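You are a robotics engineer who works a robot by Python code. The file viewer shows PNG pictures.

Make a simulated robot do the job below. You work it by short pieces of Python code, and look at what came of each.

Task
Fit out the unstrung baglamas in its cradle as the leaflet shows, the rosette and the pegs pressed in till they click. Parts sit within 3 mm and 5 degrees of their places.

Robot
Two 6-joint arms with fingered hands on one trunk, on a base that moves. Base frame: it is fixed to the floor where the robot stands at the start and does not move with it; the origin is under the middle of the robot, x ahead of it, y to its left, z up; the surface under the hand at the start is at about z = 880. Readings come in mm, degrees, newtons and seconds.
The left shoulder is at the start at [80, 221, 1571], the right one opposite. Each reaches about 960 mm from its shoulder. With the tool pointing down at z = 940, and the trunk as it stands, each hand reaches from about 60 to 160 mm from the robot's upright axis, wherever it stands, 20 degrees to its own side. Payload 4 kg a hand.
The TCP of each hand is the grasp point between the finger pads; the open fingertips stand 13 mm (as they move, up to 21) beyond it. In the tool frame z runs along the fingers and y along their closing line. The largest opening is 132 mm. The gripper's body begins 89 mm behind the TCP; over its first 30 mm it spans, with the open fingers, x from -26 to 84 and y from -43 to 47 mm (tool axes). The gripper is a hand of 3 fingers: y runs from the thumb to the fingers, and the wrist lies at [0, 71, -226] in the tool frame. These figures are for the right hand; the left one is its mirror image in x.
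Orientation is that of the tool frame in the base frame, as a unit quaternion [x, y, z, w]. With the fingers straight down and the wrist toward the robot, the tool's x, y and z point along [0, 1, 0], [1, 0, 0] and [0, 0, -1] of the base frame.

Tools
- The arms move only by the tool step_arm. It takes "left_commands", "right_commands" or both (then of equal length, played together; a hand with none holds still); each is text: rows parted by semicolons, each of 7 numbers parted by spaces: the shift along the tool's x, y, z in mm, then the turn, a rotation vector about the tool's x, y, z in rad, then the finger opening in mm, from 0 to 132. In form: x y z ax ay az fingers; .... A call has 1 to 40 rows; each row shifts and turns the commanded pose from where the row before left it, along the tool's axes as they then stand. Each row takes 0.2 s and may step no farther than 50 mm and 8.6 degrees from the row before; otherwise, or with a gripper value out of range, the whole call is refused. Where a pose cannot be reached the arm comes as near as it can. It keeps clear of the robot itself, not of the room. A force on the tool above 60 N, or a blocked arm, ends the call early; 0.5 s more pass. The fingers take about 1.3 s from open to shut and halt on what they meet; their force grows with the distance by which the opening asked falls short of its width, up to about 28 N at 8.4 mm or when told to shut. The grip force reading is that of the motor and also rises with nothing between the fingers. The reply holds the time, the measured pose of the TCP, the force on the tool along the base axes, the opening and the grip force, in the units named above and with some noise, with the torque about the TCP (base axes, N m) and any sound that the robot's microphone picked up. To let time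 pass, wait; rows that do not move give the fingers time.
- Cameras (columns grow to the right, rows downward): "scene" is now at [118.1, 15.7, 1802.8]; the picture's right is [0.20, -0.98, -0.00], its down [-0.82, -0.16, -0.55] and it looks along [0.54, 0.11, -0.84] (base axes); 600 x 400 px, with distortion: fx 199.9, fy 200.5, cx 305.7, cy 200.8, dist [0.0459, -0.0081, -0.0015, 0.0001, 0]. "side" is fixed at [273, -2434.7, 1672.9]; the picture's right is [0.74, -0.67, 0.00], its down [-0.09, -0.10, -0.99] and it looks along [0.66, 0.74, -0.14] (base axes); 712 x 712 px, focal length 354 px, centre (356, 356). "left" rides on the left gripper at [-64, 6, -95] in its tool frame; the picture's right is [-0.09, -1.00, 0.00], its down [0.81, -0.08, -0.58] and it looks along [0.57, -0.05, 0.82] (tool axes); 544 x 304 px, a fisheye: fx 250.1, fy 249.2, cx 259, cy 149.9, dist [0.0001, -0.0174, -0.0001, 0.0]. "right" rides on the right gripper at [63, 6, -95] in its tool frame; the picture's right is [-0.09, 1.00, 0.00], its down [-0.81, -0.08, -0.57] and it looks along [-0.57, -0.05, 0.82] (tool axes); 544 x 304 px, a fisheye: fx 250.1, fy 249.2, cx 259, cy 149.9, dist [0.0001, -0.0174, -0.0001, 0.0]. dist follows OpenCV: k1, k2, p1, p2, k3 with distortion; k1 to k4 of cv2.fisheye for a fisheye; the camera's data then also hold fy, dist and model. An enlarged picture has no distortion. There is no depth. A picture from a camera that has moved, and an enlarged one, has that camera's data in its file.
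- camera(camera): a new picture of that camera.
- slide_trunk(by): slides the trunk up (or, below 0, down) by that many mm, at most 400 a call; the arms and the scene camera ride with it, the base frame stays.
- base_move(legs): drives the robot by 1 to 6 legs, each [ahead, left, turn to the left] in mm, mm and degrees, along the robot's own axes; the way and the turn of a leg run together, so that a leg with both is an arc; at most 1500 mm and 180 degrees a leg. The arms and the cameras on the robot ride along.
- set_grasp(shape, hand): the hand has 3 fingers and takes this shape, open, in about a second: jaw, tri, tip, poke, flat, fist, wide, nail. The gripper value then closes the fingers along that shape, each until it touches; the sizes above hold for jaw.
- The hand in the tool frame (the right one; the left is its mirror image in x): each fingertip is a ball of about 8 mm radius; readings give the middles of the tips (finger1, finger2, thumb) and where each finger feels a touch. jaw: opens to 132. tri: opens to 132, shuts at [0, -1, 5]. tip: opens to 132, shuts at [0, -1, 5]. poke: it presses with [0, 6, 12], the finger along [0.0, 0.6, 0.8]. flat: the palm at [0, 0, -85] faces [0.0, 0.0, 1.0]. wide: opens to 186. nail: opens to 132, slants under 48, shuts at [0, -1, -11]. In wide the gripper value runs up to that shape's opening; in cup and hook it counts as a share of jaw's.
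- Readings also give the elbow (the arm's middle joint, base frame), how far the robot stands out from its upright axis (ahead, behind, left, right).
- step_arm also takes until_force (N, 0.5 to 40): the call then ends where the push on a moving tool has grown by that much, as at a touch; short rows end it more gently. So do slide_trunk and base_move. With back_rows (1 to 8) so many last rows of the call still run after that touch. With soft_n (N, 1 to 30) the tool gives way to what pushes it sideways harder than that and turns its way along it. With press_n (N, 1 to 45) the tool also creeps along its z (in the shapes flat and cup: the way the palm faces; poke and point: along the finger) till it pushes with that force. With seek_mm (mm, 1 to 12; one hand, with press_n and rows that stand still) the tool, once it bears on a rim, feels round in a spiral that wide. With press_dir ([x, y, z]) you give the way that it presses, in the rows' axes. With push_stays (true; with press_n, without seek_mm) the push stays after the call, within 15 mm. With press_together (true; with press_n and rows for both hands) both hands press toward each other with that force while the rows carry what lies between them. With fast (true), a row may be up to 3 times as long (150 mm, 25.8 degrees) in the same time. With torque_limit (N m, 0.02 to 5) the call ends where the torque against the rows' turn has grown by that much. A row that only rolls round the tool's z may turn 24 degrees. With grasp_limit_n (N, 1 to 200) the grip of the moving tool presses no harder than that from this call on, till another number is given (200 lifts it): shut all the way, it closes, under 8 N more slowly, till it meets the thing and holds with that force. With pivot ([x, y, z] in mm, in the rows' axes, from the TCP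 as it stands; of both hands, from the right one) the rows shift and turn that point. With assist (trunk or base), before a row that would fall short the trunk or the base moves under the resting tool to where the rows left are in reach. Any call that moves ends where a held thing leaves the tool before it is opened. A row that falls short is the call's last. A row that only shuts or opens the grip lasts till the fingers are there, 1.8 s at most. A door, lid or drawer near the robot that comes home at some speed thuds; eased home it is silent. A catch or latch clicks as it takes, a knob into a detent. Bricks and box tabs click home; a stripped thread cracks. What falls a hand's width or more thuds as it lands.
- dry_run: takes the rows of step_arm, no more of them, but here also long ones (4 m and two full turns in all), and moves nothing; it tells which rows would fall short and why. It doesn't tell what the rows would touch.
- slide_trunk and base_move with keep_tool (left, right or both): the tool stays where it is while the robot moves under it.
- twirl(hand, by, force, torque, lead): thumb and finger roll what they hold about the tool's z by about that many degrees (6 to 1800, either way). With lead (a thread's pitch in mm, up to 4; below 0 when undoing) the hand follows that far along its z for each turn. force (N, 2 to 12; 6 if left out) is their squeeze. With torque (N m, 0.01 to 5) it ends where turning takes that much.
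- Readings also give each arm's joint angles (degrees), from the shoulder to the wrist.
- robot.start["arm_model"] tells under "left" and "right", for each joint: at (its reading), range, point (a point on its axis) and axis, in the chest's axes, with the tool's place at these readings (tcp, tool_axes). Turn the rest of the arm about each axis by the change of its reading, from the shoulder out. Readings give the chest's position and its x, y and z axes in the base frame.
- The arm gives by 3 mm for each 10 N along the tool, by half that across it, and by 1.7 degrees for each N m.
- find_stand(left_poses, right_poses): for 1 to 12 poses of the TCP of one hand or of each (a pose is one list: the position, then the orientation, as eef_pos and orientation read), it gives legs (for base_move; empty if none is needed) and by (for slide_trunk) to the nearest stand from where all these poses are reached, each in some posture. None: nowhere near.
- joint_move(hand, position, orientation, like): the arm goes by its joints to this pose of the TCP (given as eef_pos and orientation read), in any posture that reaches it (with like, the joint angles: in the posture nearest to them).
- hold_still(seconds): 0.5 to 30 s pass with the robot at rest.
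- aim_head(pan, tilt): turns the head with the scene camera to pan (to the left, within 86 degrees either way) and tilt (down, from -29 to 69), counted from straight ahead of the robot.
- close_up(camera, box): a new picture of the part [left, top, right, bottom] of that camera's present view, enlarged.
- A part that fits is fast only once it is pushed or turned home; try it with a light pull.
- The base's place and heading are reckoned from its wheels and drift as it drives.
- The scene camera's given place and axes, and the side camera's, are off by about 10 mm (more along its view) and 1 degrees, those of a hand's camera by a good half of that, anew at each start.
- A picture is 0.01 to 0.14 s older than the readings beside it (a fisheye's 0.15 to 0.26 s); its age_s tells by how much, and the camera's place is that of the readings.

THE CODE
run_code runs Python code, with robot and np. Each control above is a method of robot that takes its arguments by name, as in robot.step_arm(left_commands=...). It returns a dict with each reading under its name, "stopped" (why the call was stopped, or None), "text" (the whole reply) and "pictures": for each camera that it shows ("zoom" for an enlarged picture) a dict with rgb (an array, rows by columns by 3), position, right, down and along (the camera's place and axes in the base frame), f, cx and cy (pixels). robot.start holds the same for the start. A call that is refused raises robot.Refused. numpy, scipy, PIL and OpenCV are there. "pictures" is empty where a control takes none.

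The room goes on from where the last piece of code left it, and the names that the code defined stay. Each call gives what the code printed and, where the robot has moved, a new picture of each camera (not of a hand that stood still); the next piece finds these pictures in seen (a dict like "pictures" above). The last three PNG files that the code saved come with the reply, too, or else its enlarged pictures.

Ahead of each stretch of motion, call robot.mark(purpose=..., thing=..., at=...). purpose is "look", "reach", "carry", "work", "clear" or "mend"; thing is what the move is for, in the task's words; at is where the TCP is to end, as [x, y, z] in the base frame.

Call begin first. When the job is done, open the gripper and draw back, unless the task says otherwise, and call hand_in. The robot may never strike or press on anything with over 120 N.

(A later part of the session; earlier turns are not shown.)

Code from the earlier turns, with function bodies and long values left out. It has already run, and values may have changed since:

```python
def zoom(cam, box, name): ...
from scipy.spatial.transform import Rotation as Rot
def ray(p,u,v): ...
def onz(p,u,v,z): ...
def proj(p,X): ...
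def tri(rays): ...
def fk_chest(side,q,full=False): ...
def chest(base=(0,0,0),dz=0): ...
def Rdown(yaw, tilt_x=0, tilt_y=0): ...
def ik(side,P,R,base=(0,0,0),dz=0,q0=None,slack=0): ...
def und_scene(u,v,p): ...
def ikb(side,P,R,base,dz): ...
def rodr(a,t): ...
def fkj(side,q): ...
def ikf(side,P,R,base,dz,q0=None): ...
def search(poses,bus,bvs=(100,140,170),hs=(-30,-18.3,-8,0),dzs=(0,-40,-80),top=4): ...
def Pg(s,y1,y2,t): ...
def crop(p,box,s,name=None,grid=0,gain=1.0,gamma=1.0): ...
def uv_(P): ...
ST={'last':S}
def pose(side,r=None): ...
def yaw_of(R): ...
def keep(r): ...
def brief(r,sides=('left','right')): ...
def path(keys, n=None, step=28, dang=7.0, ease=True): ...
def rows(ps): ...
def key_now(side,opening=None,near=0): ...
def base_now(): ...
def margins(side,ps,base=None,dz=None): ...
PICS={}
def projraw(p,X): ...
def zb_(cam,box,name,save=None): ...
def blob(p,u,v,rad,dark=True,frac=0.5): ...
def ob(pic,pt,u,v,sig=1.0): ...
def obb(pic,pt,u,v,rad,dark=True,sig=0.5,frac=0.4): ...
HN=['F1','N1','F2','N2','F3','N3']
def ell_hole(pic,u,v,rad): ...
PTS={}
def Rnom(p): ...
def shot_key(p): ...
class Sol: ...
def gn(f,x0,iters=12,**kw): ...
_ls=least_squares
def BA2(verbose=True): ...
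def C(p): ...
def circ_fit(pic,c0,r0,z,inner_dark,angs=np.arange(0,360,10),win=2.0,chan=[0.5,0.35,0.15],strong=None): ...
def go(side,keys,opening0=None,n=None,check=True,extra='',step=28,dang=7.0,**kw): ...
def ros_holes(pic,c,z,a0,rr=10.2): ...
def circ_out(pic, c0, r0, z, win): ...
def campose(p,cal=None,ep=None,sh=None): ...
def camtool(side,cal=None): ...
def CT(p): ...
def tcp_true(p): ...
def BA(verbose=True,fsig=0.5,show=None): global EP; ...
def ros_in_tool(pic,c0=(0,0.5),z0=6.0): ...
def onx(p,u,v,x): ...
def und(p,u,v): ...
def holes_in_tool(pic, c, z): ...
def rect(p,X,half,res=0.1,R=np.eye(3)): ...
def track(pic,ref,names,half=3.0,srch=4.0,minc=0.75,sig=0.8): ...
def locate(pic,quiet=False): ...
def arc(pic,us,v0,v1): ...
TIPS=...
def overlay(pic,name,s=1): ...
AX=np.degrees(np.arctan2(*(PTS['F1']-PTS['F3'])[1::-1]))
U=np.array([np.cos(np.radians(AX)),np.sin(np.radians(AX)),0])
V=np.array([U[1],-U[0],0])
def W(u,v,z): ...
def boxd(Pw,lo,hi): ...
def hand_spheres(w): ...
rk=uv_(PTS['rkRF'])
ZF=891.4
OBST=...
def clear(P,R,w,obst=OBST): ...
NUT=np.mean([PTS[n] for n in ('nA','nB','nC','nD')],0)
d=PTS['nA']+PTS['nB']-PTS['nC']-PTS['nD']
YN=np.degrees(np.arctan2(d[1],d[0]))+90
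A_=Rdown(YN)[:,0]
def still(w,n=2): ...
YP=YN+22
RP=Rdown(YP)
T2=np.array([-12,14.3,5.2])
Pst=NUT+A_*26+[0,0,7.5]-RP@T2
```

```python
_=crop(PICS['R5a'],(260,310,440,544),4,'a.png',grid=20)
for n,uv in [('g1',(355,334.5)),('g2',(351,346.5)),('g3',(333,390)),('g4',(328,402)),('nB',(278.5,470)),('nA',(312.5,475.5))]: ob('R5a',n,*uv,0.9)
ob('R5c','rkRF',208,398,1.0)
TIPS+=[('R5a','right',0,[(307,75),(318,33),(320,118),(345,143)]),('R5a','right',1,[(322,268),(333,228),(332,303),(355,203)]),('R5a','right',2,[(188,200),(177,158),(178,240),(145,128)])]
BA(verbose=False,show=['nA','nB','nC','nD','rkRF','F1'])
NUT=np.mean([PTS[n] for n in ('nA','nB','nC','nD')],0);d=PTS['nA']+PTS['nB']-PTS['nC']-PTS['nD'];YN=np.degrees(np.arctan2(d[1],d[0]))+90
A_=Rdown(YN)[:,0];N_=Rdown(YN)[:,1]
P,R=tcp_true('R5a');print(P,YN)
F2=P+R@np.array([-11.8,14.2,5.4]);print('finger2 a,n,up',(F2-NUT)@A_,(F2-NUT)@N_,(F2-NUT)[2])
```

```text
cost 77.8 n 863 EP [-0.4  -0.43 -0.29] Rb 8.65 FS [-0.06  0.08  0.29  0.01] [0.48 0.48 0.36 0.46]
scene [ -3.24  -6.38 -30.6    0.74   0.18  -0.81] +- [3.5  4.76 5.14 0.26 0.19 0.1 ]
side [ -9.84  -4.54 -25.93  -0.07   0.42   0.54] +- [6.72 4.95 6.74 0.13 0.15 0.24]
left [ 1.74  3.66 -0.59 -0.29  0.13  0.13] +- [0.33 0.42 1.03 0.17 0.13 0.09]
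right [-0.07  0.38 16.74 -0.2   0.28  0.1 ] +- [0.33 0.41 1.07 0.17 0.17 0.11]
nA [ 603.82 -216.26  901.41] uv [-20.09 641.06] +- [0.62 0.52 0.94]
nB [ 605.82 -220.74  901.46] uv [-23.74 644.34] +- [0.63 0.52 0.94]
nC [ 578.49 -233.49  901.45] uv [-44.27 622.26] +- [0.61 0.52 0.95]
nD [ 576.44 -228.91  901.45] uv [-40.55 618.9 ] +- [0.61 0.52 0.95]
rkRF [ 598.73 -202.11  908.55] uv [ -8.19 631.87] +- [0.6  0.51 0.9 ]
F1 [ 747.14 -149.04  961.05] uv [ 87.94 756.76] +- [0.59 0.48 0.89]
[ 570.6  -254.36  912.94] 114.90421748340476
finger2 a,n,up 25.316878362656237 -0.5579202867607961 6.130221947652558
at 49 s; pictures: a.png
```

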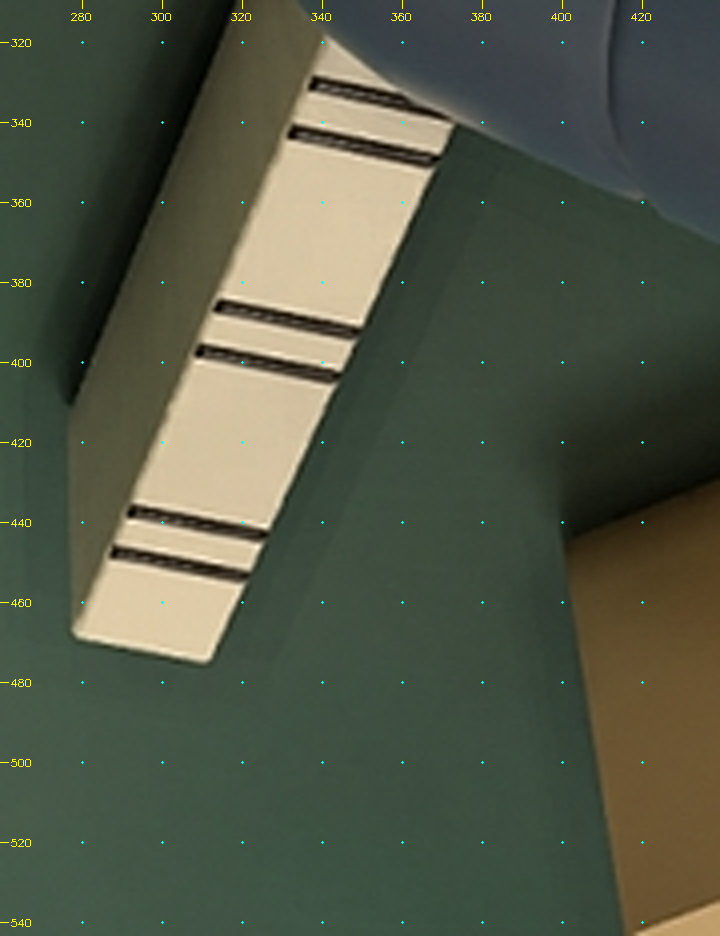

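```python
def relrows(side,ds,w,rots=None):
    R=pose(side)[1];o=[]
    for i,d in enumerate(ds):
        ww=w[i] if isinstance(w,(list,tuple)) else w
        rv=np.zeros(3) if rots is None else np.array(rots[i],float)
        o.append('%.2f %.2f %.2f %.5f %.5f %.5f %.1f'%(*(R.T@np.array(d,float)),*(R.T@rv),ww));R=Rot.from_rotvec(rv).as_matrix()@R
    return '; '.join(o)
Z=np.array([0,0,1.])
robot.mark(purpose="work",thing="nut: slide it out from beside the peg rack",at=list(map(float,(P-A_*52-2.2*Z).round(1))))
ds=[-1.2*Z+0.5*N_-0.5*A_,-1.0*Z+0.4*N_-1.5*A_]+[-4*A_]*6
r=keep(robot.step_arm(right_commands=relrows('right',ds,13)+still(13),until_force=4));brief(r,('right',))
zb_('right',[195,95,325,215],'R6a','a.png');zb_('right',[170,75,450,260],'R6c','b.png');
```

```text
t 51.5 stopped stopped in row 8 (right hand): the force on the tool changed by as much as was asked; the commanded pose now lies on the row's line, as far along as the tool got
  right [ 585.5 -247.2  910.2] yaw 136.4 z [-0.  0. -1.] F [0.0, -2.0, -1.2] T [-0.05, -0.01, -0.04] w 13.7 g 0.0 q [-17.4, -0.2, 0.0, 86.7, -30.6, -58.9, -127.9]
  > right_touch: [-, -, [-4.7, -17.9, 15.4]]
  > right joints allow a turn about the tool's z of: [110.0, -30.0]
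  > stopped in row 8 (right hand): the force on the tool changed by as much as was asked; the commanded pose now lies on the row's line, as far along as the tool got
R6a f 999 (544, 544)
R6c f 369 (544, 544)
at 52 s; pictures: scene, right, side, a.png, b.png
```

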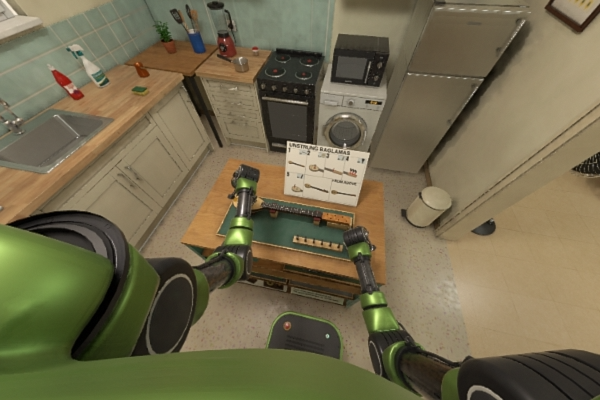

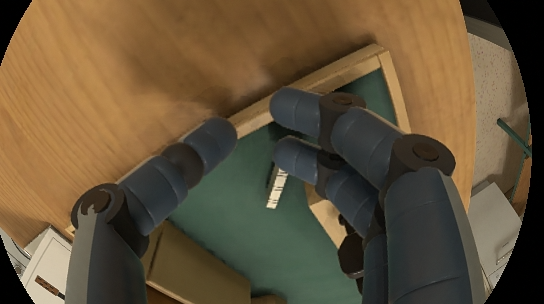

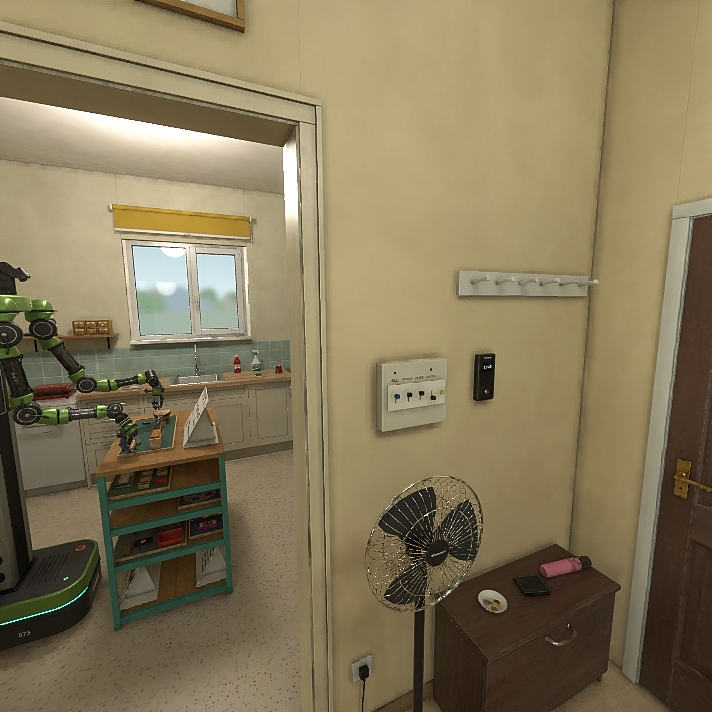

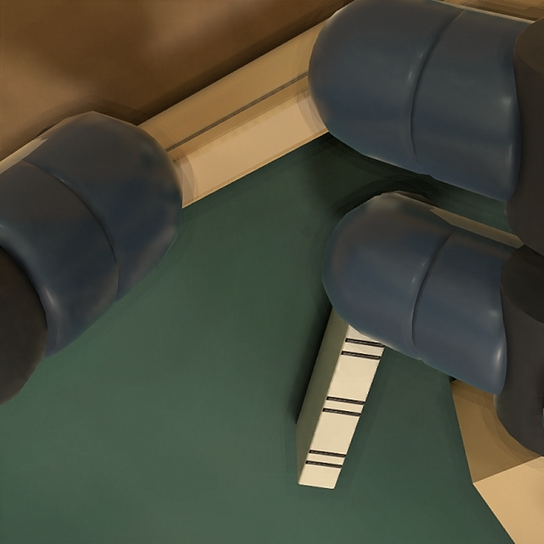

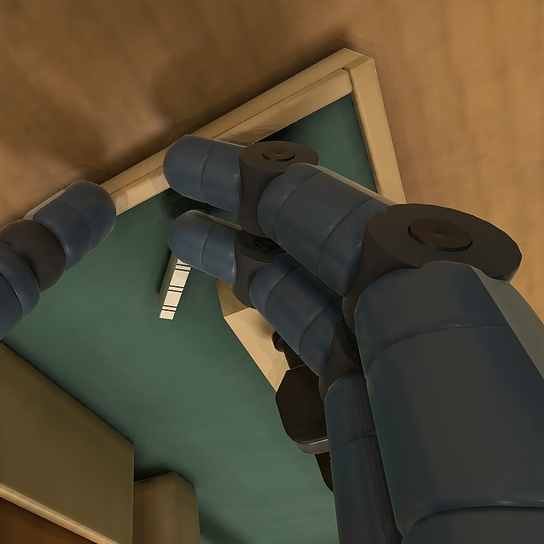

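```python
NM={n:np.array([(PTS[n]-NUT)@A_,(PTS[n]-NUT)@N_,0]) for n in ('nA','nB','nC','nD','g1','g2','g3','g4')}
NM['g5']=NM['g2']*[-1,1,1];NM['g6']=NM['g1']*[-1,1,1]
for k in NM:
    if k[0]=='g': NM[k][1]=0
print({k:v.round(2).tolist() for k,v in NM.items()})
def nut_flat(pic,pts):
    # nut standing level: position and heading in the tool's true frame, from its top face
    p=CT(pic);Rt=tcp_true(pic)[1]
    def f(x):
        Rn=Rt.T@Rot.from_euler('z',x[3],degrees=True).as_matrix()@Rdown(0)
        return np.concatenate([proj(p,x[:3]+Rn@NM[k])-uv for k,uv in pts.items()])
    s=_ls(f,[-20,0,10,115]);return s.x,np.abs(s.fun).max(),Rt
print(nut_flat('R5a',dict(g1=(355,334.5),g2=(351,346.5),g3=(333,390),g4=(328,402),g5=(308.5,440),g6=(304.5,450.5),nB=(278,468.5),nA=(312,475))))
x,e,Rt=nut_flat('R6a',dict(g2=(361,355),g3=(346,400),g4=(342.5,412),g5=(327.5,453.5),g6=(323.5,464),nB=(298.5,485),nA=(334.5,489)))
print(x,e)
Rn=Rdown(x[3]);f2=Rn.T@Rt@(np.array([-11.8,14.2,5.4])-x[:3]);print('finger2 in nut frame',f2)
ob('R6a','rkRF',473,484,1.0);P,R=locate('R6a');print('nut',P+R@x[:3],uv_(P+R@x[:3]))
```

```text
{'nA': [-15.12, 2.45, 0.0], 'nB': [-15.04, -2.45, 0.0], 'nC': [15.11, -2.51, 0.0], 'nD': [15.04, 2.51, 0.0], 'g1': [10.41, 0.0, 0.0], 'g2': [8.38, 0.0, 0.0], 'g3': [0.92, 0.0, 0.0], 'g4': [-1.16, 0.0, 0.0], 'g5': [-8.38, 0.0, 0.0], 'g6': [-10.41, 0.0, 0.0]}
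(array([-36.17,   5.28,  12.12, 114.95]), np.float64(1.3134916411742665), array([[-0.69, -0.72, -0.  ],
       [-0.72,  0.69,  0.  ],
       [ 0.  ,  0.  , -1.  ]]))
[-33.63   6.94   7.4  119.7 ] 1.1393036543474864
finger2 in nut frame [22.99  0.65 -2.07]
shot [-0.34  0.02  0.06 -0.   -0.01  0.  ] max res 0.4 tcp [ 585.55 -247.65  909.66] reading [585.5, -247.2, 910.2]
nut [ 603.66 -218.5   902.18] [-22.27 641.61 902.18]
at 52 s; pictures: none, as the robot has not moved
```

```python
def dirv(a): return np.array([np.cos(np.radians(a)),np.sin(np.radians(a)),0])
ds=[1.0*Z+0.3*N_,0.9*Z+0.5*N_]+[4.2*dirv(32)]*4
r=keep(robot.step_arm(right_commands=relrows('right',ds,13)+still(13),until_force=4));brief(r,('right',))
zb_('right',[195,95,325,215],'R7a','a.png');zb_('right',[170,75,450,260],'R7c','b.png');
```

```text
t 53.2 stopped None
  right [ 599.3 -237.9  913.2] yaw 136.4 z [-0.  0. -1.] F [-0.4, -0.4, 1.2] T [0.0, 0.03, -0.01] w 14.5 g 0.0 q [-19.0, 1.9, 0.0, 84.8, -31.2, -59.7, -126.4]
  > left_mean force: [0.17, 0.07, -0.14]
  > right_mean force: [0.68, 0.1, 0.25]
  > right joints allow a turn about the tool's z of: [110.0, -30.0]
R7a f 999 (544, 544)
R7c f 369 (544, 544)
at 53 s; pictures: scene, right, side, a.png, b.png
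```

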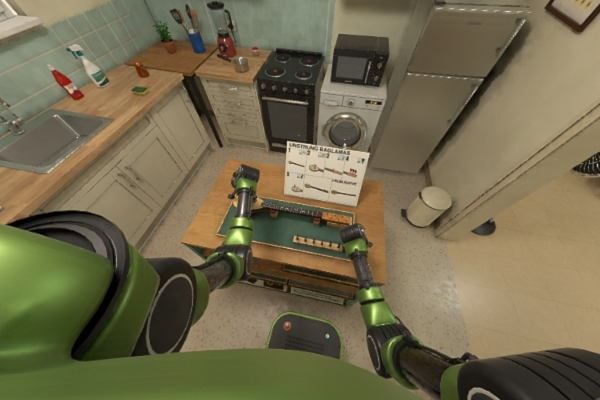

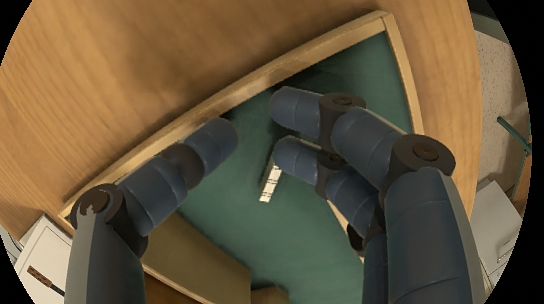

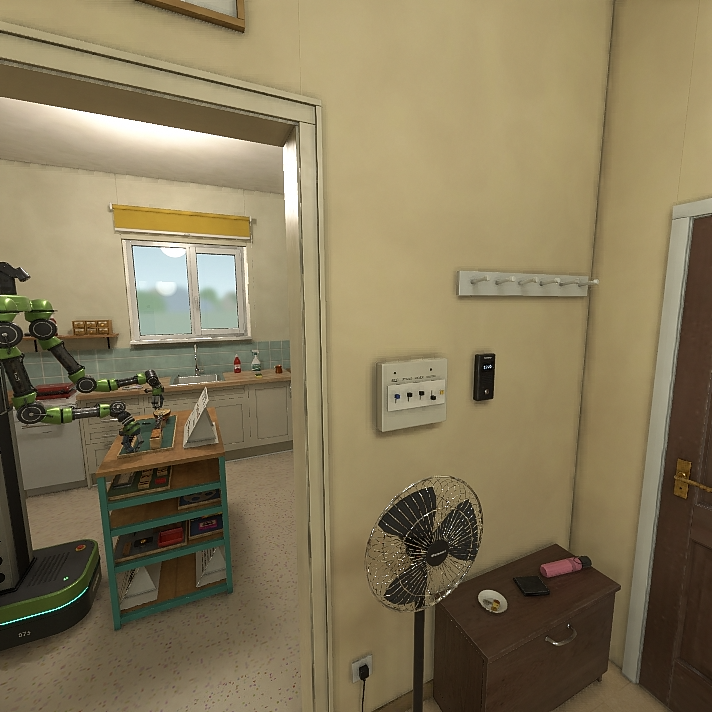

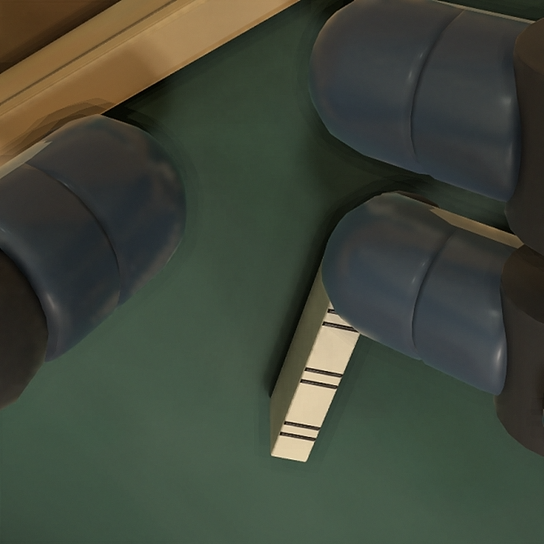

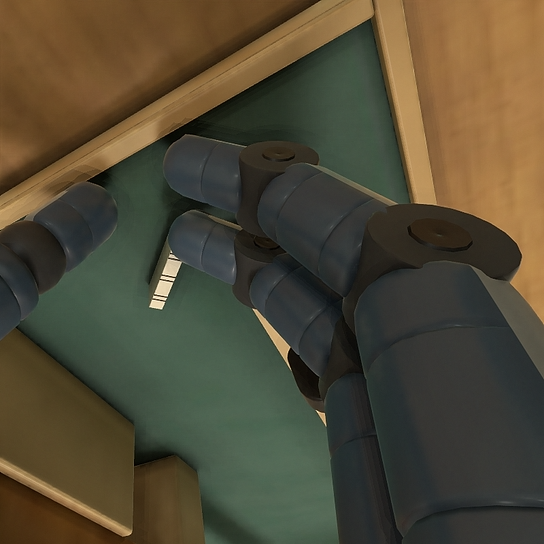

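```python
x,e,Rt=nut_flat('R7a',dict(g2=(339,327),g3=(323,372.5),g4=(319,384),g5=(302,426),g6=(298,437),nB=(271,456.5),nA=(306,461.5)))
print(x,e)
Rn=Rdown(x[3]);f2=Rn.T@Rt@(np.array([-11.8,14.2,5.4])-x[:3]);print('finger2 in nut frame',f2)
P,R=tcp_true('R7a');NC=P+R@x[:3];print('nut',NC,uv_(NC))
F2=P+R@np.array([-11.8,14.2,5.4]);print('finger2 a,n,up',(F2-NUT)@A_,(F2-NUT)@N_,(F2-NUT)[2])
print('support block',uv_(onz(C('R7c'),134,426,891.8)), 'end',uv_(onz(C('R2b'),194,1,891.8)))
print('thumb knuckle',onx(CT('R3e'),196,172,11), [onx(CT('R4c'),*uv,0) for uv in [(105,265)]])
zb_('right',[40,120,240,280],'R7d','a.png')
def grasp_pose(c,hd,tilt,w):
    R=Rdown(hd,-tilt,0);S_=hand_spheres(w);th=R@S_[S_[:,4]==2][0,:3];f1=R@(S_[0,:3]+S_[28,:3])*0.5
    P=c-(th+f1)/2;P[2]=c[2]-th[2];return P,R
OBST['head']=(np.array([-33,723,890]),np.array([112,770,961.3]))
for s in (16,20,24):
  for hd in (100,106,112):
    c=NC+s*dirv((x[3]+hd)/2-90+3);c[2]=901.6
    print(s,hd,uv_(c)[:2],{k:min(v) for k,v in clear(*grasp_pose(c,hd,7,10),10).items()})
for s in (0,5,10,15,20,24):
    print(s,{k:min(v) for k,v in clear(P+s*dirv(26),R,14).items()})
```

```text
[-31.52   4.31  10.39 116.78] 1.65351868086384
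finger2 in nut frame [21.88  2.67 -5.07]
nut [ 617.31 -211.93  901.47] [-11.83 652.57 901.47]
finger2 a,n,up -7.221807235647584 2.6473479101143065 5.099853991034934
support block [ 80.63 723.91 891.8 ] end [  1.59 723.62 891.8 ]
thumb knuckle [ 11.   -64.82 -49.84] [array([  0.  , -10.96,   3.64])]
R7d f 392 (544, 544)
16 100 [ -1.69 664.96] {'rack': 6.1, 'peg6': 4.4, 'rim': 23.0, 'head': 26.2}
16 106 [ -1.06 664.41] {'rack': 4.6, 'peg6': 1.2, 'rim': 24.7, 'head': 20.9}
16 112 [ -0.45 663.83] {'rack': 3.2, 'peg6': -1.6, 'rim': 26.6, 'head': 15.9}
20 100 [  0.84 668.05] {'rack': 9.0, 'peg6': 8.2, 'rim': 24.7, 'head': 22.3}
20 106 [  1.63 667.37] {'rack': 7.3, 'peg6': 4.8, 'rim': 26.6, 'head': 17.2}
20 112 [  2.39 666.64] {'rack': 5.8, 'peg6': 1.7, 'rim': 28.7, 'head': 12.4}
24 100 [  3.37 671.15] {'rack': 12.0, 'peg6': 12.1, 'rim': 26.5, 'head': 18.5}
24 106 [  4.33 670.33] {'rack': 10.1, 'peg6': 8.7, 'rim': 28.5, 'head': 13.5}
24 112 [  5.23 669.46] {'rack': 8.4, 'peg6': 5.3, 'rim': 30.8, 'head': 9.1}
0 {'rack': 6.5, 'peg6': 13.3, 'rim': 4.7, 'head': 35.6}
5 {'rack': 3.4, 'peg6': 9.9, 'rim': 6.0, 'head': 30.6}
10 {'rack': 1.6, 'peg6': 6.5, 'rim': 8.0, 'head': 25.6}
15 {'rack': 2.1, 'peg6': 3.1, 'rim': 10.4, 'head': 20.6}
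20 {'rack': 4.4, 'peg6': -0.0, 'rim': 13.1, 'head': 15.6}
24 {'rack': 6.7, 'peg6': -1.3, 'rim': 15.4, 'head': 11.6}
at 53 s; pictures: a.png
```

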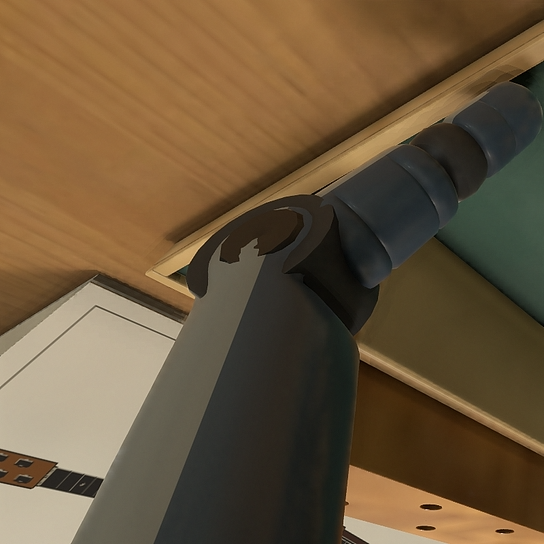

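```python
_=crop(PICS['R5c'],(230,390,360,544),5,'a.png',grid=10,gamma=0.6)
_=crop(PICS['R2a'],(380,300,544,544),3,'b.png',grid=20,gamma=0.6)
_=crop(PICS['zs2'],(170,350,300,500),5,'c.png',grid=10,gamma=0.55)
```

```text
at 53 s; pictures: a.png, b.png, c.png
```

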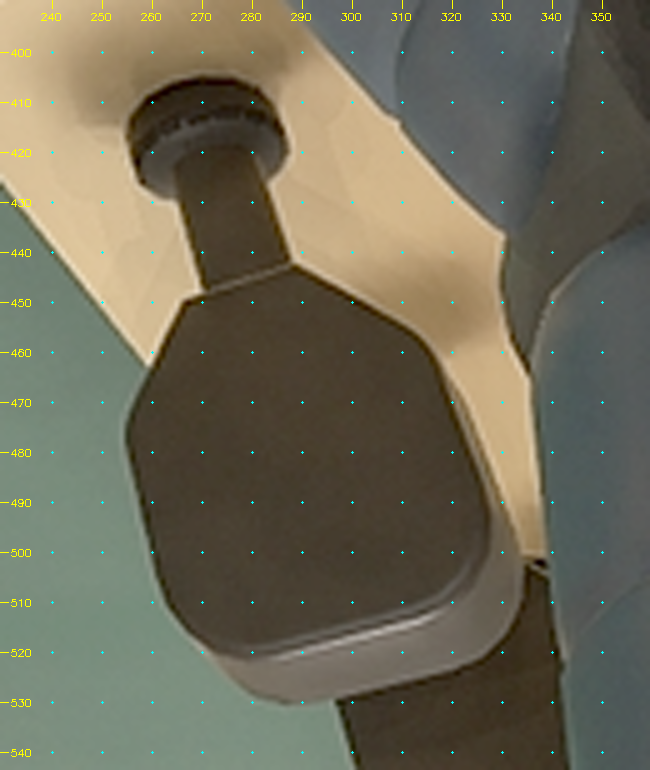

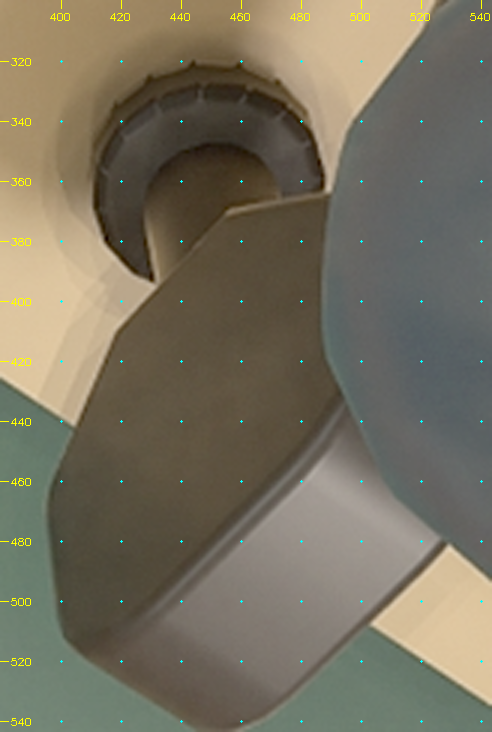

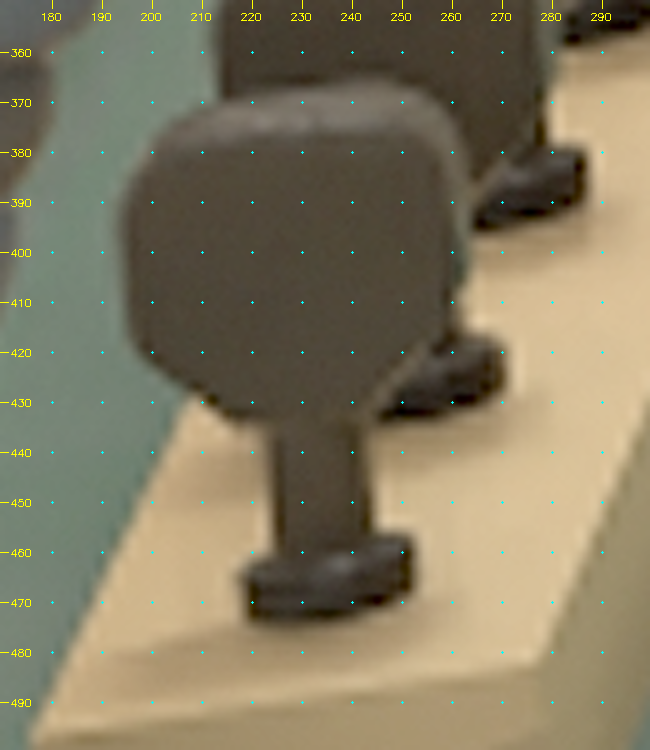

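```python
def onplane(p,u,v,n,d):
    o,r_=ray(p,u,v);return o+r_*(d-o@n)/(r_@n)
rk=uv_(PTS['rkRF']);print(rk,uv_(PTS['rkRN']))
print('collar',uv_(onz(C('R2a'),450,366,rk[2]+3)),uv_(onz(C('R5c'),272,421,rk[2]+3)))
u6=rk[0]+20
for pic,uvs in [('R5c',[(266,450),(288,442),(316,458),(327,489),(325,502),(314,511),(282,521),(271,518),(262,508),(254.5,475)]),('R2a',[(455,370),(419,410),(395.5,467),(401,511),(424,506)])]:
    print(pic,[(uv_(onplane(C(pic),*uv,U,u6-3.5))-[0,0,rk[2]])[1:].round(1).tolist() for uv in uvs])
print('far face edge',[(uv_(onplane(C('R5c'),*uv,U,u6+3.5))-[0,0,rk[2]])[1:].round(1).tolist() for uv in [(290,530),(322,523)]],[(uv_(onplane(C('R2a'),*uv,U,u6+3.5))-[0,0,rk[2]])[1:].round(1).tolist() for uv in [(528,481),(475,532)]])
```

```text
[ -8.19 631.87 908.55] [ -8.25 601.95 908.53]
collar [ 12.18 617.15 911.55] [ 11.38 617.05 911.55]
R5c [[621.1, 14.2], [613.6, 13.9], [607.1, 21.3], [607.3, 30.5], [609.1, 33.6], [612.7, 35.1], [622.1, 35.5], [624.9, 34.0], [626.8, 30.8], [626.8, 20.9]]
R2a [[613.5, 13.8], [620.8, 14.2], [626.5, 21.3], [626.5, 31.4], [622.6, 34.8]]
far face edge [[622.1, 35.4], [612.7, 35.6]] [[611.8, 35.8], [621.2, 35.8]]
at 53 s; pictures: none, as the robot has not moved
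```

```python
T2=np.array([-11.8,14.2,5.4])
def pivot_path(side,tip,ds,rots,w):
    P,R=pose(side);ps=[(P,R,w)];F=P+R@tip
    for d,rv in zip(ds,rots):
        F=F+d;R=Rot.from_rotvec(rv).as_matrix()@R;ps.append((F-R@tip,R,w))
    return ps
Nn=Rdown(116.8)[:,1];An=Rdown(116.8)[:,0]
ds=[-0.7*Nn+0.3*An-0.4*Z]+[4.6*dirv(24)]*5
rv=np.radians(6)*Z-np.radians(2.5)*pose('right')[1][:,0]
ps=pivot_path('right',T2,ds,[np.zeros(3),np.zeros(3)]+[rv/4]*4,13)
P0=tcp_true('R7a')[0]-pose('right')[0]
for P_,R_,w_ in ps: print({k:min(v) for k,v in clear(P_+P0,R_,14).items()},(P_+P0+R_@[0,-16,15.5])[2].round(1))
```

```text
{'rack': 6.5, 'peg6': 13.3, 'rim': 4.7, 'head': 35.6} 896.4
{'rack': 7.0, 'peg6': 13.9, 'rim': 4.2, 'head': 35.9} 896.0
{'rack': 4.2, 'peg6': 10.9, 'rim': 5.2, 'head': 31.3} 896.0
{'rack': 2.6, 'peg6': 8.6, 'rim': 6.8, 'head': 24.8} 895.7
{'rack': 2.6, 'peg6': 6.4, 'rim': 9.2, 'head': 18.4} 895.3
{'rack': 4.2, 'peg6': 4.3, 'rim': 11.9, 'head': 11.9} 895.0
{'rack': 6.8, 'peg6': 3.3, 'rim': 14.5, 'head': 5.5} 894.7
at 53 s; pictures: none, as the robot has not moved
```

```python
print('knuckle',onx(CT('R7d'),262,232,11.5),'disc edge',onx(CT('R7d'),188,280,11),onx(CT('R7d'),325,197,11),'thumb joint',onx(CT('R7d'),446,160,0))
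# end block from the start view of the right camera and the scene view
print([uv_(onz(C('zf'),*uv,891.8)).round(1) for uv in [(168,258),(240,281)]])
print(uv_(tri([ray(C('zf'),240,184),ray(C('zs3'),176,588)])[0]),uv_(tri([ray(C('zf'),350,224),ray(C('zh'),466,262)])[0]),uv_(onplane(C('zs3'),176,588,U,-32)))
```

```text
knuckle [ 11.5  -46.16 -41.41] disc edge [ 11.   -52.06 -48.91] [ 11.   -40.41 -34.  ] thumb joint [  0.   -28.65 -12.22]
[array([-36.3, 723.4, 891.8]), array([-36.4, 771.6, 891.8])]
[-25.82 723.09 949.16] [-34.5  752.04 972.69] [-32.   723.08 950.74]
at 53 s; pictures: none, as the robot has not moved
```

```python
r=keep(robot.step_arm(right_commands=rows(ps)+still(13),until_force=4));brief(r,('right',))
zb_('right',[195,95,325,215],'R8a','a.png');zb_('right',[170,75,450,260],'R8c','b.png');
```

```text
t 55.1 stopped None
  right [ 622.7 -229.8  910.5] yaw 142.7 z [-0.03  0.03 -1.  ] F [0.1, -0.7, 0.7] T [0.0, 0.05, -0.01] w 14.6 g 0.1 q [-18.3, 5.6, 0.0, 80.5, -25.8, -57.2, -134.2]
  > left_mean force: [-0.03, 0.05, -0.02]
  > right_mean force: [0.13, -0.21, 0.02]
  > right joints allow a turn about the tool's z of: [320.0, -20.0]
R8a f 999 (544, 544)
R8c f 369 (544, 544)
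at 55 s; pictures: scene, right, side, a.png, b.png
```

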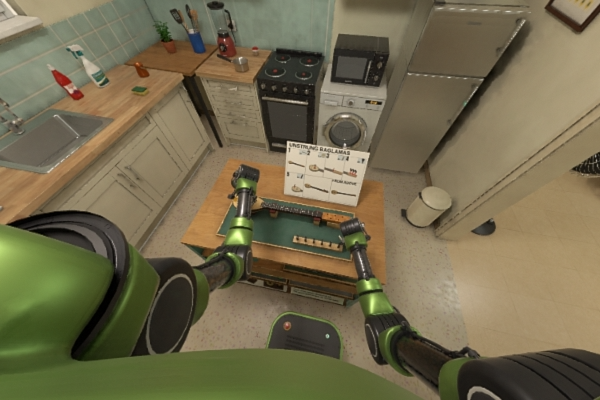

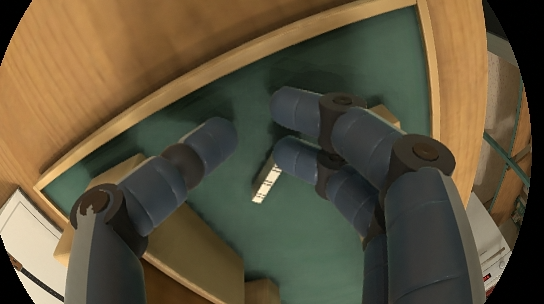

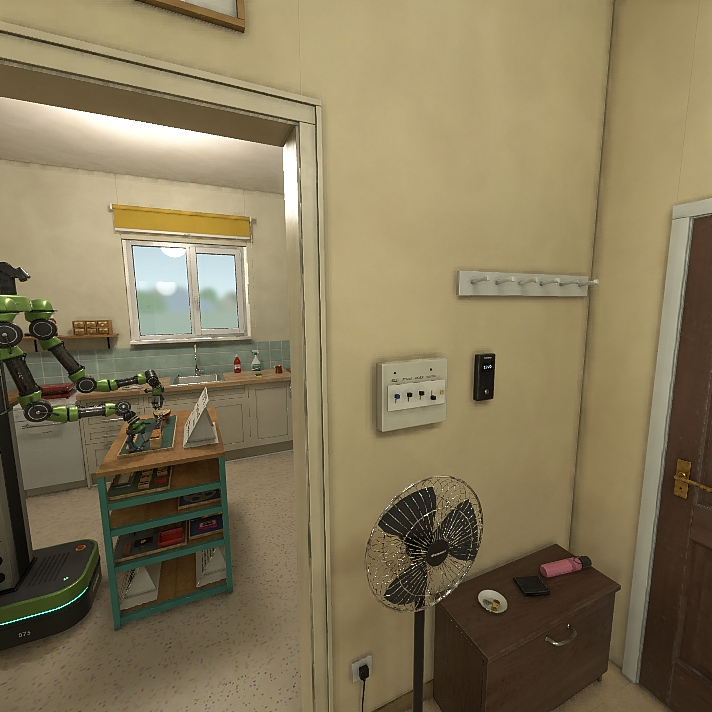

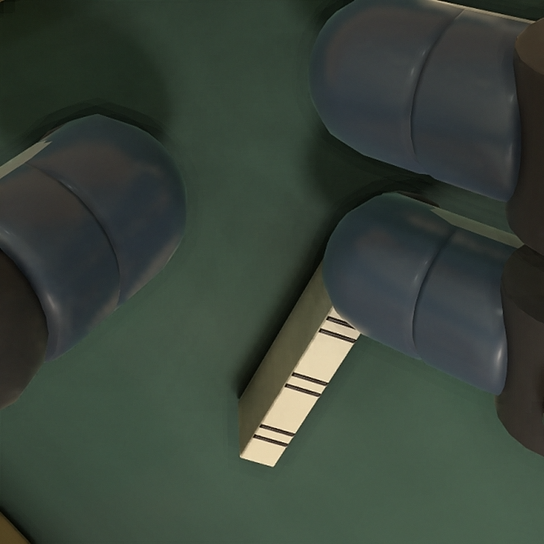

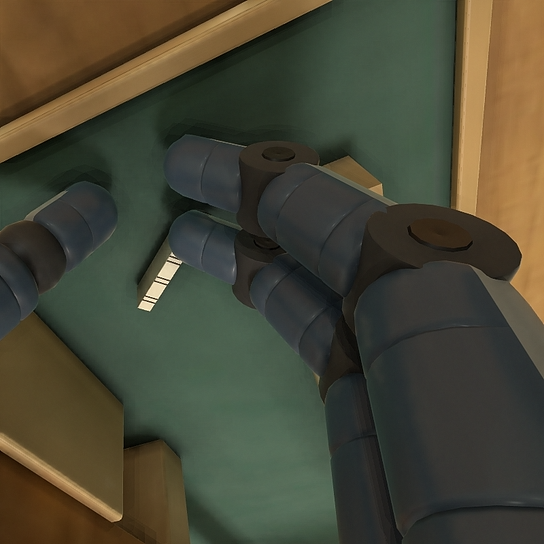

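```python
x,e,Rt=nut_flat('R8a',dict(g2=(337.5,336.5),g3=(310.5,379),g4=(303,390.5),g5=(277,430.5),g6=(270.5,440.5),nB=(240,459),nA=(274,467)))
print(x,e)
P,R=tcp_true('R8a');NC=P+R@x[:3];HD=x[3];print('nut',NC,uv_(NC))
def hand_spheres(w):
    y=w/2+8;o=[]
    for x in (12,-12):
        ch=[(np.array([x,y,5.2]),8.2),(np.array([x,y+14.7-0.045*(w-6),-12.5]),8.8),(np.array([x,y+26.4-0.1*(w-6),-42]),10.3)]
        for (a,ra),(b,rb) in zip(ch,ch[1:]):
            for t in np.linspace(0,1,14): o.append((*(a+(b-a)*t),ra+(rb-ra)*t,0 if x>0 else 1))
    ch=[(np.array([0,-y-1,4.4]),8.2),(np.array([0,-y-13,-12]),8.8),(np.array([0,-y-31,-41]),11)]
    for (a,ra),(b,rb) in zip(ch,ch[1:]):
        for t in np.linspace(0,1,14): o.append((*(a+(b-a)*t),ra+(rb-ra)*t,2))
    return np.array(o)
rk=uv_(PTS['rkRF'])
OBST={'rack':(np.array([rk[0],rk[1]-30,ZF]),np.array([rk[0]+240,rk[1],rk[2]])),'peg6':(np.array([rk[0]+16.5,rk[1]-25,rk[2]+14]),np.array([rk[0]+23.5,rk[1]-5,rk[2]+35])),'peg5':(np.array([rk[0]+56.5,rk[1]-25,rk[2]+14]),np.array([rk[0]+63.5,rk[1]-5,rk[2]+35])),'rim':(np.array([-58.5,500,880]),np.array([-52.4,800,895])),'head':(np.array([-24,726.5,940]),np.array([112,770,961.3])),'block':(np.array([-36.5,723,890]),np.array([82,772,951]))}
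NC[2]=901.5
for w in (9,13):
    Pg,Rg=grasp_pose(NC,HD,7,w);print(Pg,{k:min(v) for k,v in clear(Pg,Rg,w,OBST).items()})
k0=key_now('right',13,near=130);print(k0)
Pg,Rg=grasp_pose(NC,HD,7,13);off=pose('right')[0]-P
keys=[k0,(k0[0]+[-2,-1.5,8],141,-3,0,13),(Pg*0.6+P*0.4+off+[0,-1,19],126,-6,0,13),(Pg+off+[0,0,15],HD,-7,0,13),(Pg+off+[0,0,6],HD,-7,0,13)]
ps=path(keys,step=10,dang=5)
def nutclear(P_,R_,w):
    S_=hand_spheres(w);Pw=P_+S_[:,:3]@R_.T;Rn=Rdown(HD);Q=(Pw-NC)@Rn
    d=np.maximum(np.maximum(np.array([-15.1,-2.5,0])-Q,Q-[15.1,2.5,10]),0);return (np.linalg.norm(d,axis=1)-S_[:,3]).min().round(1)
for P_,R_,w_ in ps: print((P_-off).round(1),round(yaw_of(R_)),nutclear(P_-off,R_,14),{k:min(v) for k,v in clear(P_-off,R_,14,OBST).items()})
```

```text
[-31.31   2.58   9.15 112.87] 1.3656910593282419
nut [ 638.87 -202.49  901.44] [  3.79 670.19 901.44]
[ 638.91 -202.58  907.51] {'rack': 8.8, 'peg6': 4.9, 'peg5': 21.5, 'rim': 32.8, 'head': 15.3, 'block': 10.3}
[ 638.91 -202.58  907.76] {'rack': 7.9, 'peg6': 4.3, 'peg5': 20.1, 'rim': 31.5, 'head': 14.6, 'block': 9.0}
(array([ 622.7, -229.8,  910.5]), np.float64(142.7159055464495), np.float64(-2.46025719052926), np.float64(-0.19609955527129488), 13)
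[ 622.3 -229.2  910.4] 143 0.7 {'rack': 6.6, 'peg6': 3.5, 'peg5': 41.9, 'rim': 14.0, 'head': 15.6, 'block': 5.6}
[ 621.  -230.3  914. ] 142 4.0 {'rack': 8.2, 'peg6': 5.3, 'peg5': 43.6, 'rim': 15.0, 'head': 17.4, 'block': 7.2}
[ 620.3 -230.7  917.7] 141 7.1 {'rack': 10.4, 'peg6': 6.4, 'peg5': 44.5, 'rim': 16.9, 'head': 18.9, 'block': 9.1}
[ 621.  -229.7  920.8] 139 8.8 {'rack': 13.0, 'peg6': 6.5, 'peg5': 43.4, 'rim': 19.5, 'head': 19.2, 'block': 10.0}
[ 623.9 -225.9  923.9] 136 10.3 {'rack': 16.9, 'peg6': 6.6, 'peg5': 39.2, 'rim': 24.2, 'head': 17.4, 'block': 9.7}
[ 628.  -220.3  926.5] 131 13.3 {'rack': 14.5, 'peg6': 10.3, 'peg5': 34.0, 'rim': 29.7, 'head': 14.8, 'block': 9.0}
[ 631.7 -215.   927.8] 127 15.4 {'rack': 14.2, 'peg6': 6.7, 'peg5': 30.2, 'rim': 34.4, 'head': 13.1, 'block': 8.7}
[ 634.4 -210.7  927.4] 122 15.7 {'rack': 14.7, 'peg6': 4.1, 'peg5': 28.0, 'rim': 37.3, 'head': 12.9, 'block': 9.1}
[ 636.9 -206.2  926.1] 117 15.0 {'rack': 14.8, 'peg6': 5.0, 'peg5': 26.8, 'rim': 39.8, 'head': 13.5, 'block': 9.7}
[ 638.5 -203.2  924.2] 114 13.0 {'rack': 14.4, 'peg6': 6.2, 'peg5': 25.2, 'rim': 40.7, 'head': 14.3, 'block': 10.0}
[ 638.9 -202.6  922. ] 113 11.0 {'rack': 13.5, 'peg6': 6.3, 'peg5': 23.7, 'rim': 39.7, 'head': 14.5, 'block': 9.6}
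[ 638.9 -202.6  917.9] 113 8.2 {'rack': 11.8, 'peg6': 5.6, 'peg5': 22.6, 'rim': 37.3, 'head': 14.5, 'block': 8.8}
[ 638.9 -202.6  913.8] 113 6.0 {'rack': 10.1, 'peg6': 5.0, 'peg5': 21.4, 'rim': 34.7, 'head': 14.5, 'block': 8.7}
at 55 s; pictures: none, as the robot has not moved
```

```python
robot.mark(purpose="reach",thing="nut",at=list(map(float,Pg.round(1))))
r=keep(robot.step_arm(right_commands=rows(ps)+still(13)));brief(r,('right',));print(r['right_fingertips'])
zb_('right',[195,75,325,205],'R9a','a.png');overlay('R9a','b.png')
```

```text
t 58.0 stopped None
  right [ 638.2 -202.7  915.7] yaw 113.1 z [-0.05  0.11 -0.99] F [0.1, 1.0, -0.8] T [-0.01, -0.02, 0.02] w 14.6 g 0.0 q [-22.0, 13.5, 0.0, 71.8, -32.1, -75.4, -103.8]
  > left_mean force: [-0.03, -0.04, 0.53]
  > right_mean force: [0.18, 0.45, -0.73]
  > right joints allow a turn about the tool's z of: [290.0, -50.0]
[[11.9, 13.9, 5.4], [-11.4, 14.5, 5.9], [-0.5, -17.0, 4.4]]
R9a f 991 (544, 544)
at 58 s; pictures: scene, right, side, a.png, b.png
```

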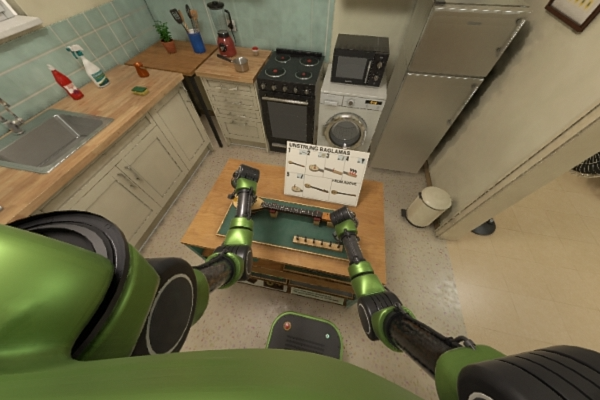

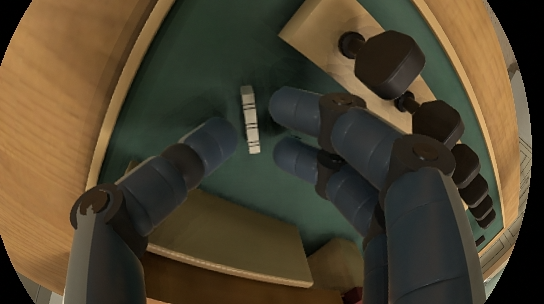

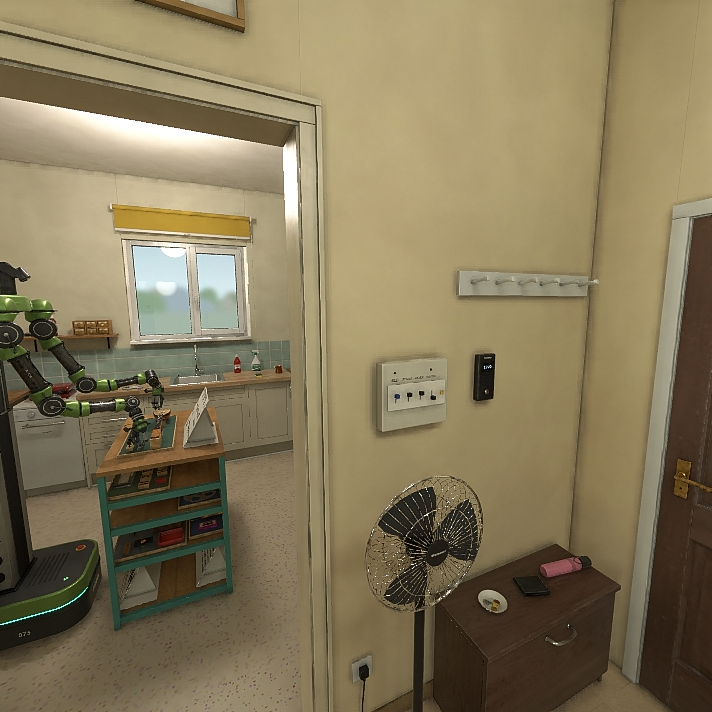

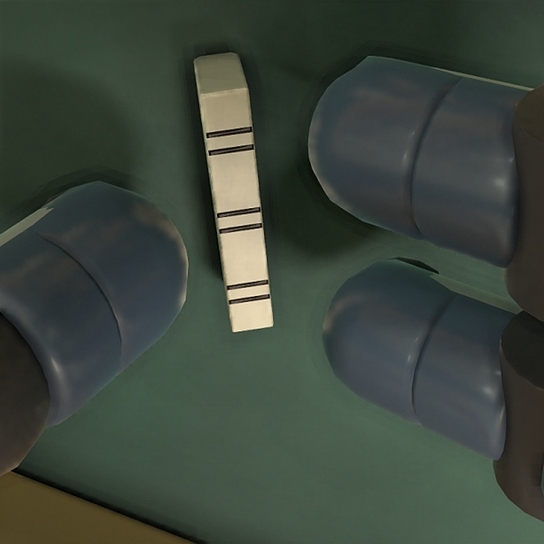

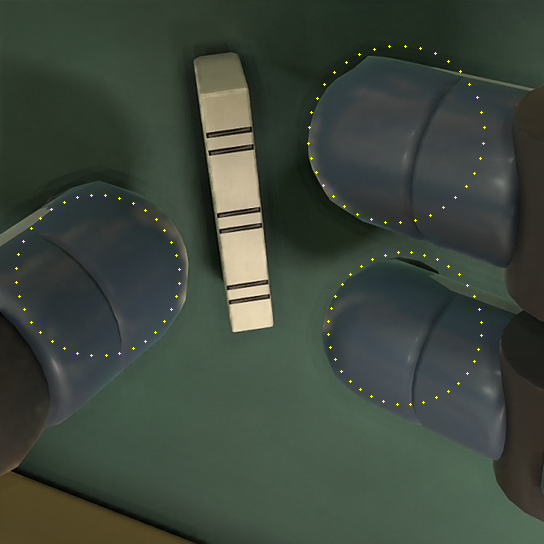

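```python
x,e,Rt=nut_flat('R9a',dict(g1=(229,132),g2=(231.5,150),g3=(238.5,212),g4=(241,228),g5=(248,285),g6=(250,300),nB=(232.5,331.5),nA=(273.5,327.5),nC=(198,94),nD=(248.5,88.5)))
print(x,e)
Rn=Rdown(x[3])
for nm,t in zip(('f1','f2','th'),[(12,14,5.4),(-11.8,14.3,5.6),(0,-16.2,4.3)]): print(nm,Rn.T@Rt@(np.array(t)-x[:3]))
P,R=tcp_true('R9a');print(P+R@x[:3])
```

```text
[ -0.38  -2.46  13.22 113.09] 1.984123717805744
f1 [12.38 15.38 -9.79]
f2 [-11.42  15.71  -9.59]
th [  0.36 -14.73  -7.18]
[ 638.4  -202.97  901.67]
at 58 s; pictures: none, as the robot has not moved
```

```python
Rn=Rdown(113.1);cor=-0.35*Rn[:,0]-0.3*Rn[:,1]
ds=[-2.5*Z+cor,-2.5*Z,-1.2*Z,-0.8*Z,-0.7*Z,-0.7*Z,-0.6*Z,-0.6*Z]
r=keep(robot.step_arm(right_commands=relrows('right',ds,[13,8.5,8.5,8.5,8.5,8.5,8.5,8.5]),until_force=2));brief(r,('right',));print(r['right_fingertips'])
ST['open_right']=8.5
zb_('right',[195,75,325,205],'R10a','a.png');overlay('R10a','b.png')
```

```text
t 59.7 stopped stopped in row 6 (right hand): the force on the tool changed by as much as was asked; the commanded pose now lies on the row's line, as far along as the tool got
  right [ 639.7 -202.9  908.4] yaw 113.1 z [-0.05  0.11 -0.99] F [-0.5, -0.4, 1.2] T [0.0, 0.01, 0.02] w 7.8 g 8.7 q [-22.1, 14.0, 0.0, 69.9, -32.3, -74.3, -103.1]
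  > right_touch: [[12.0, 3.1, 6.2], [-11.8, 2.8, 5.9], [-0.2, -1.9, 4.6]]
  > right joints allow a turn about the tool's z of: [290.0, -50.0]
  > stopped in row 6 (right hand): the force on the tool changed by as much as was asked; the commanded pose now lies on the row's line, as far along as the tool got
[[11.8, 9.3, 4.2], [-12.0, 9.3, 4.1], [0.0, -8.0, 1.5]]
R10a f 991 (544, 544)
at 60 s; pictures: scene, right, side, a.png, b.png
```

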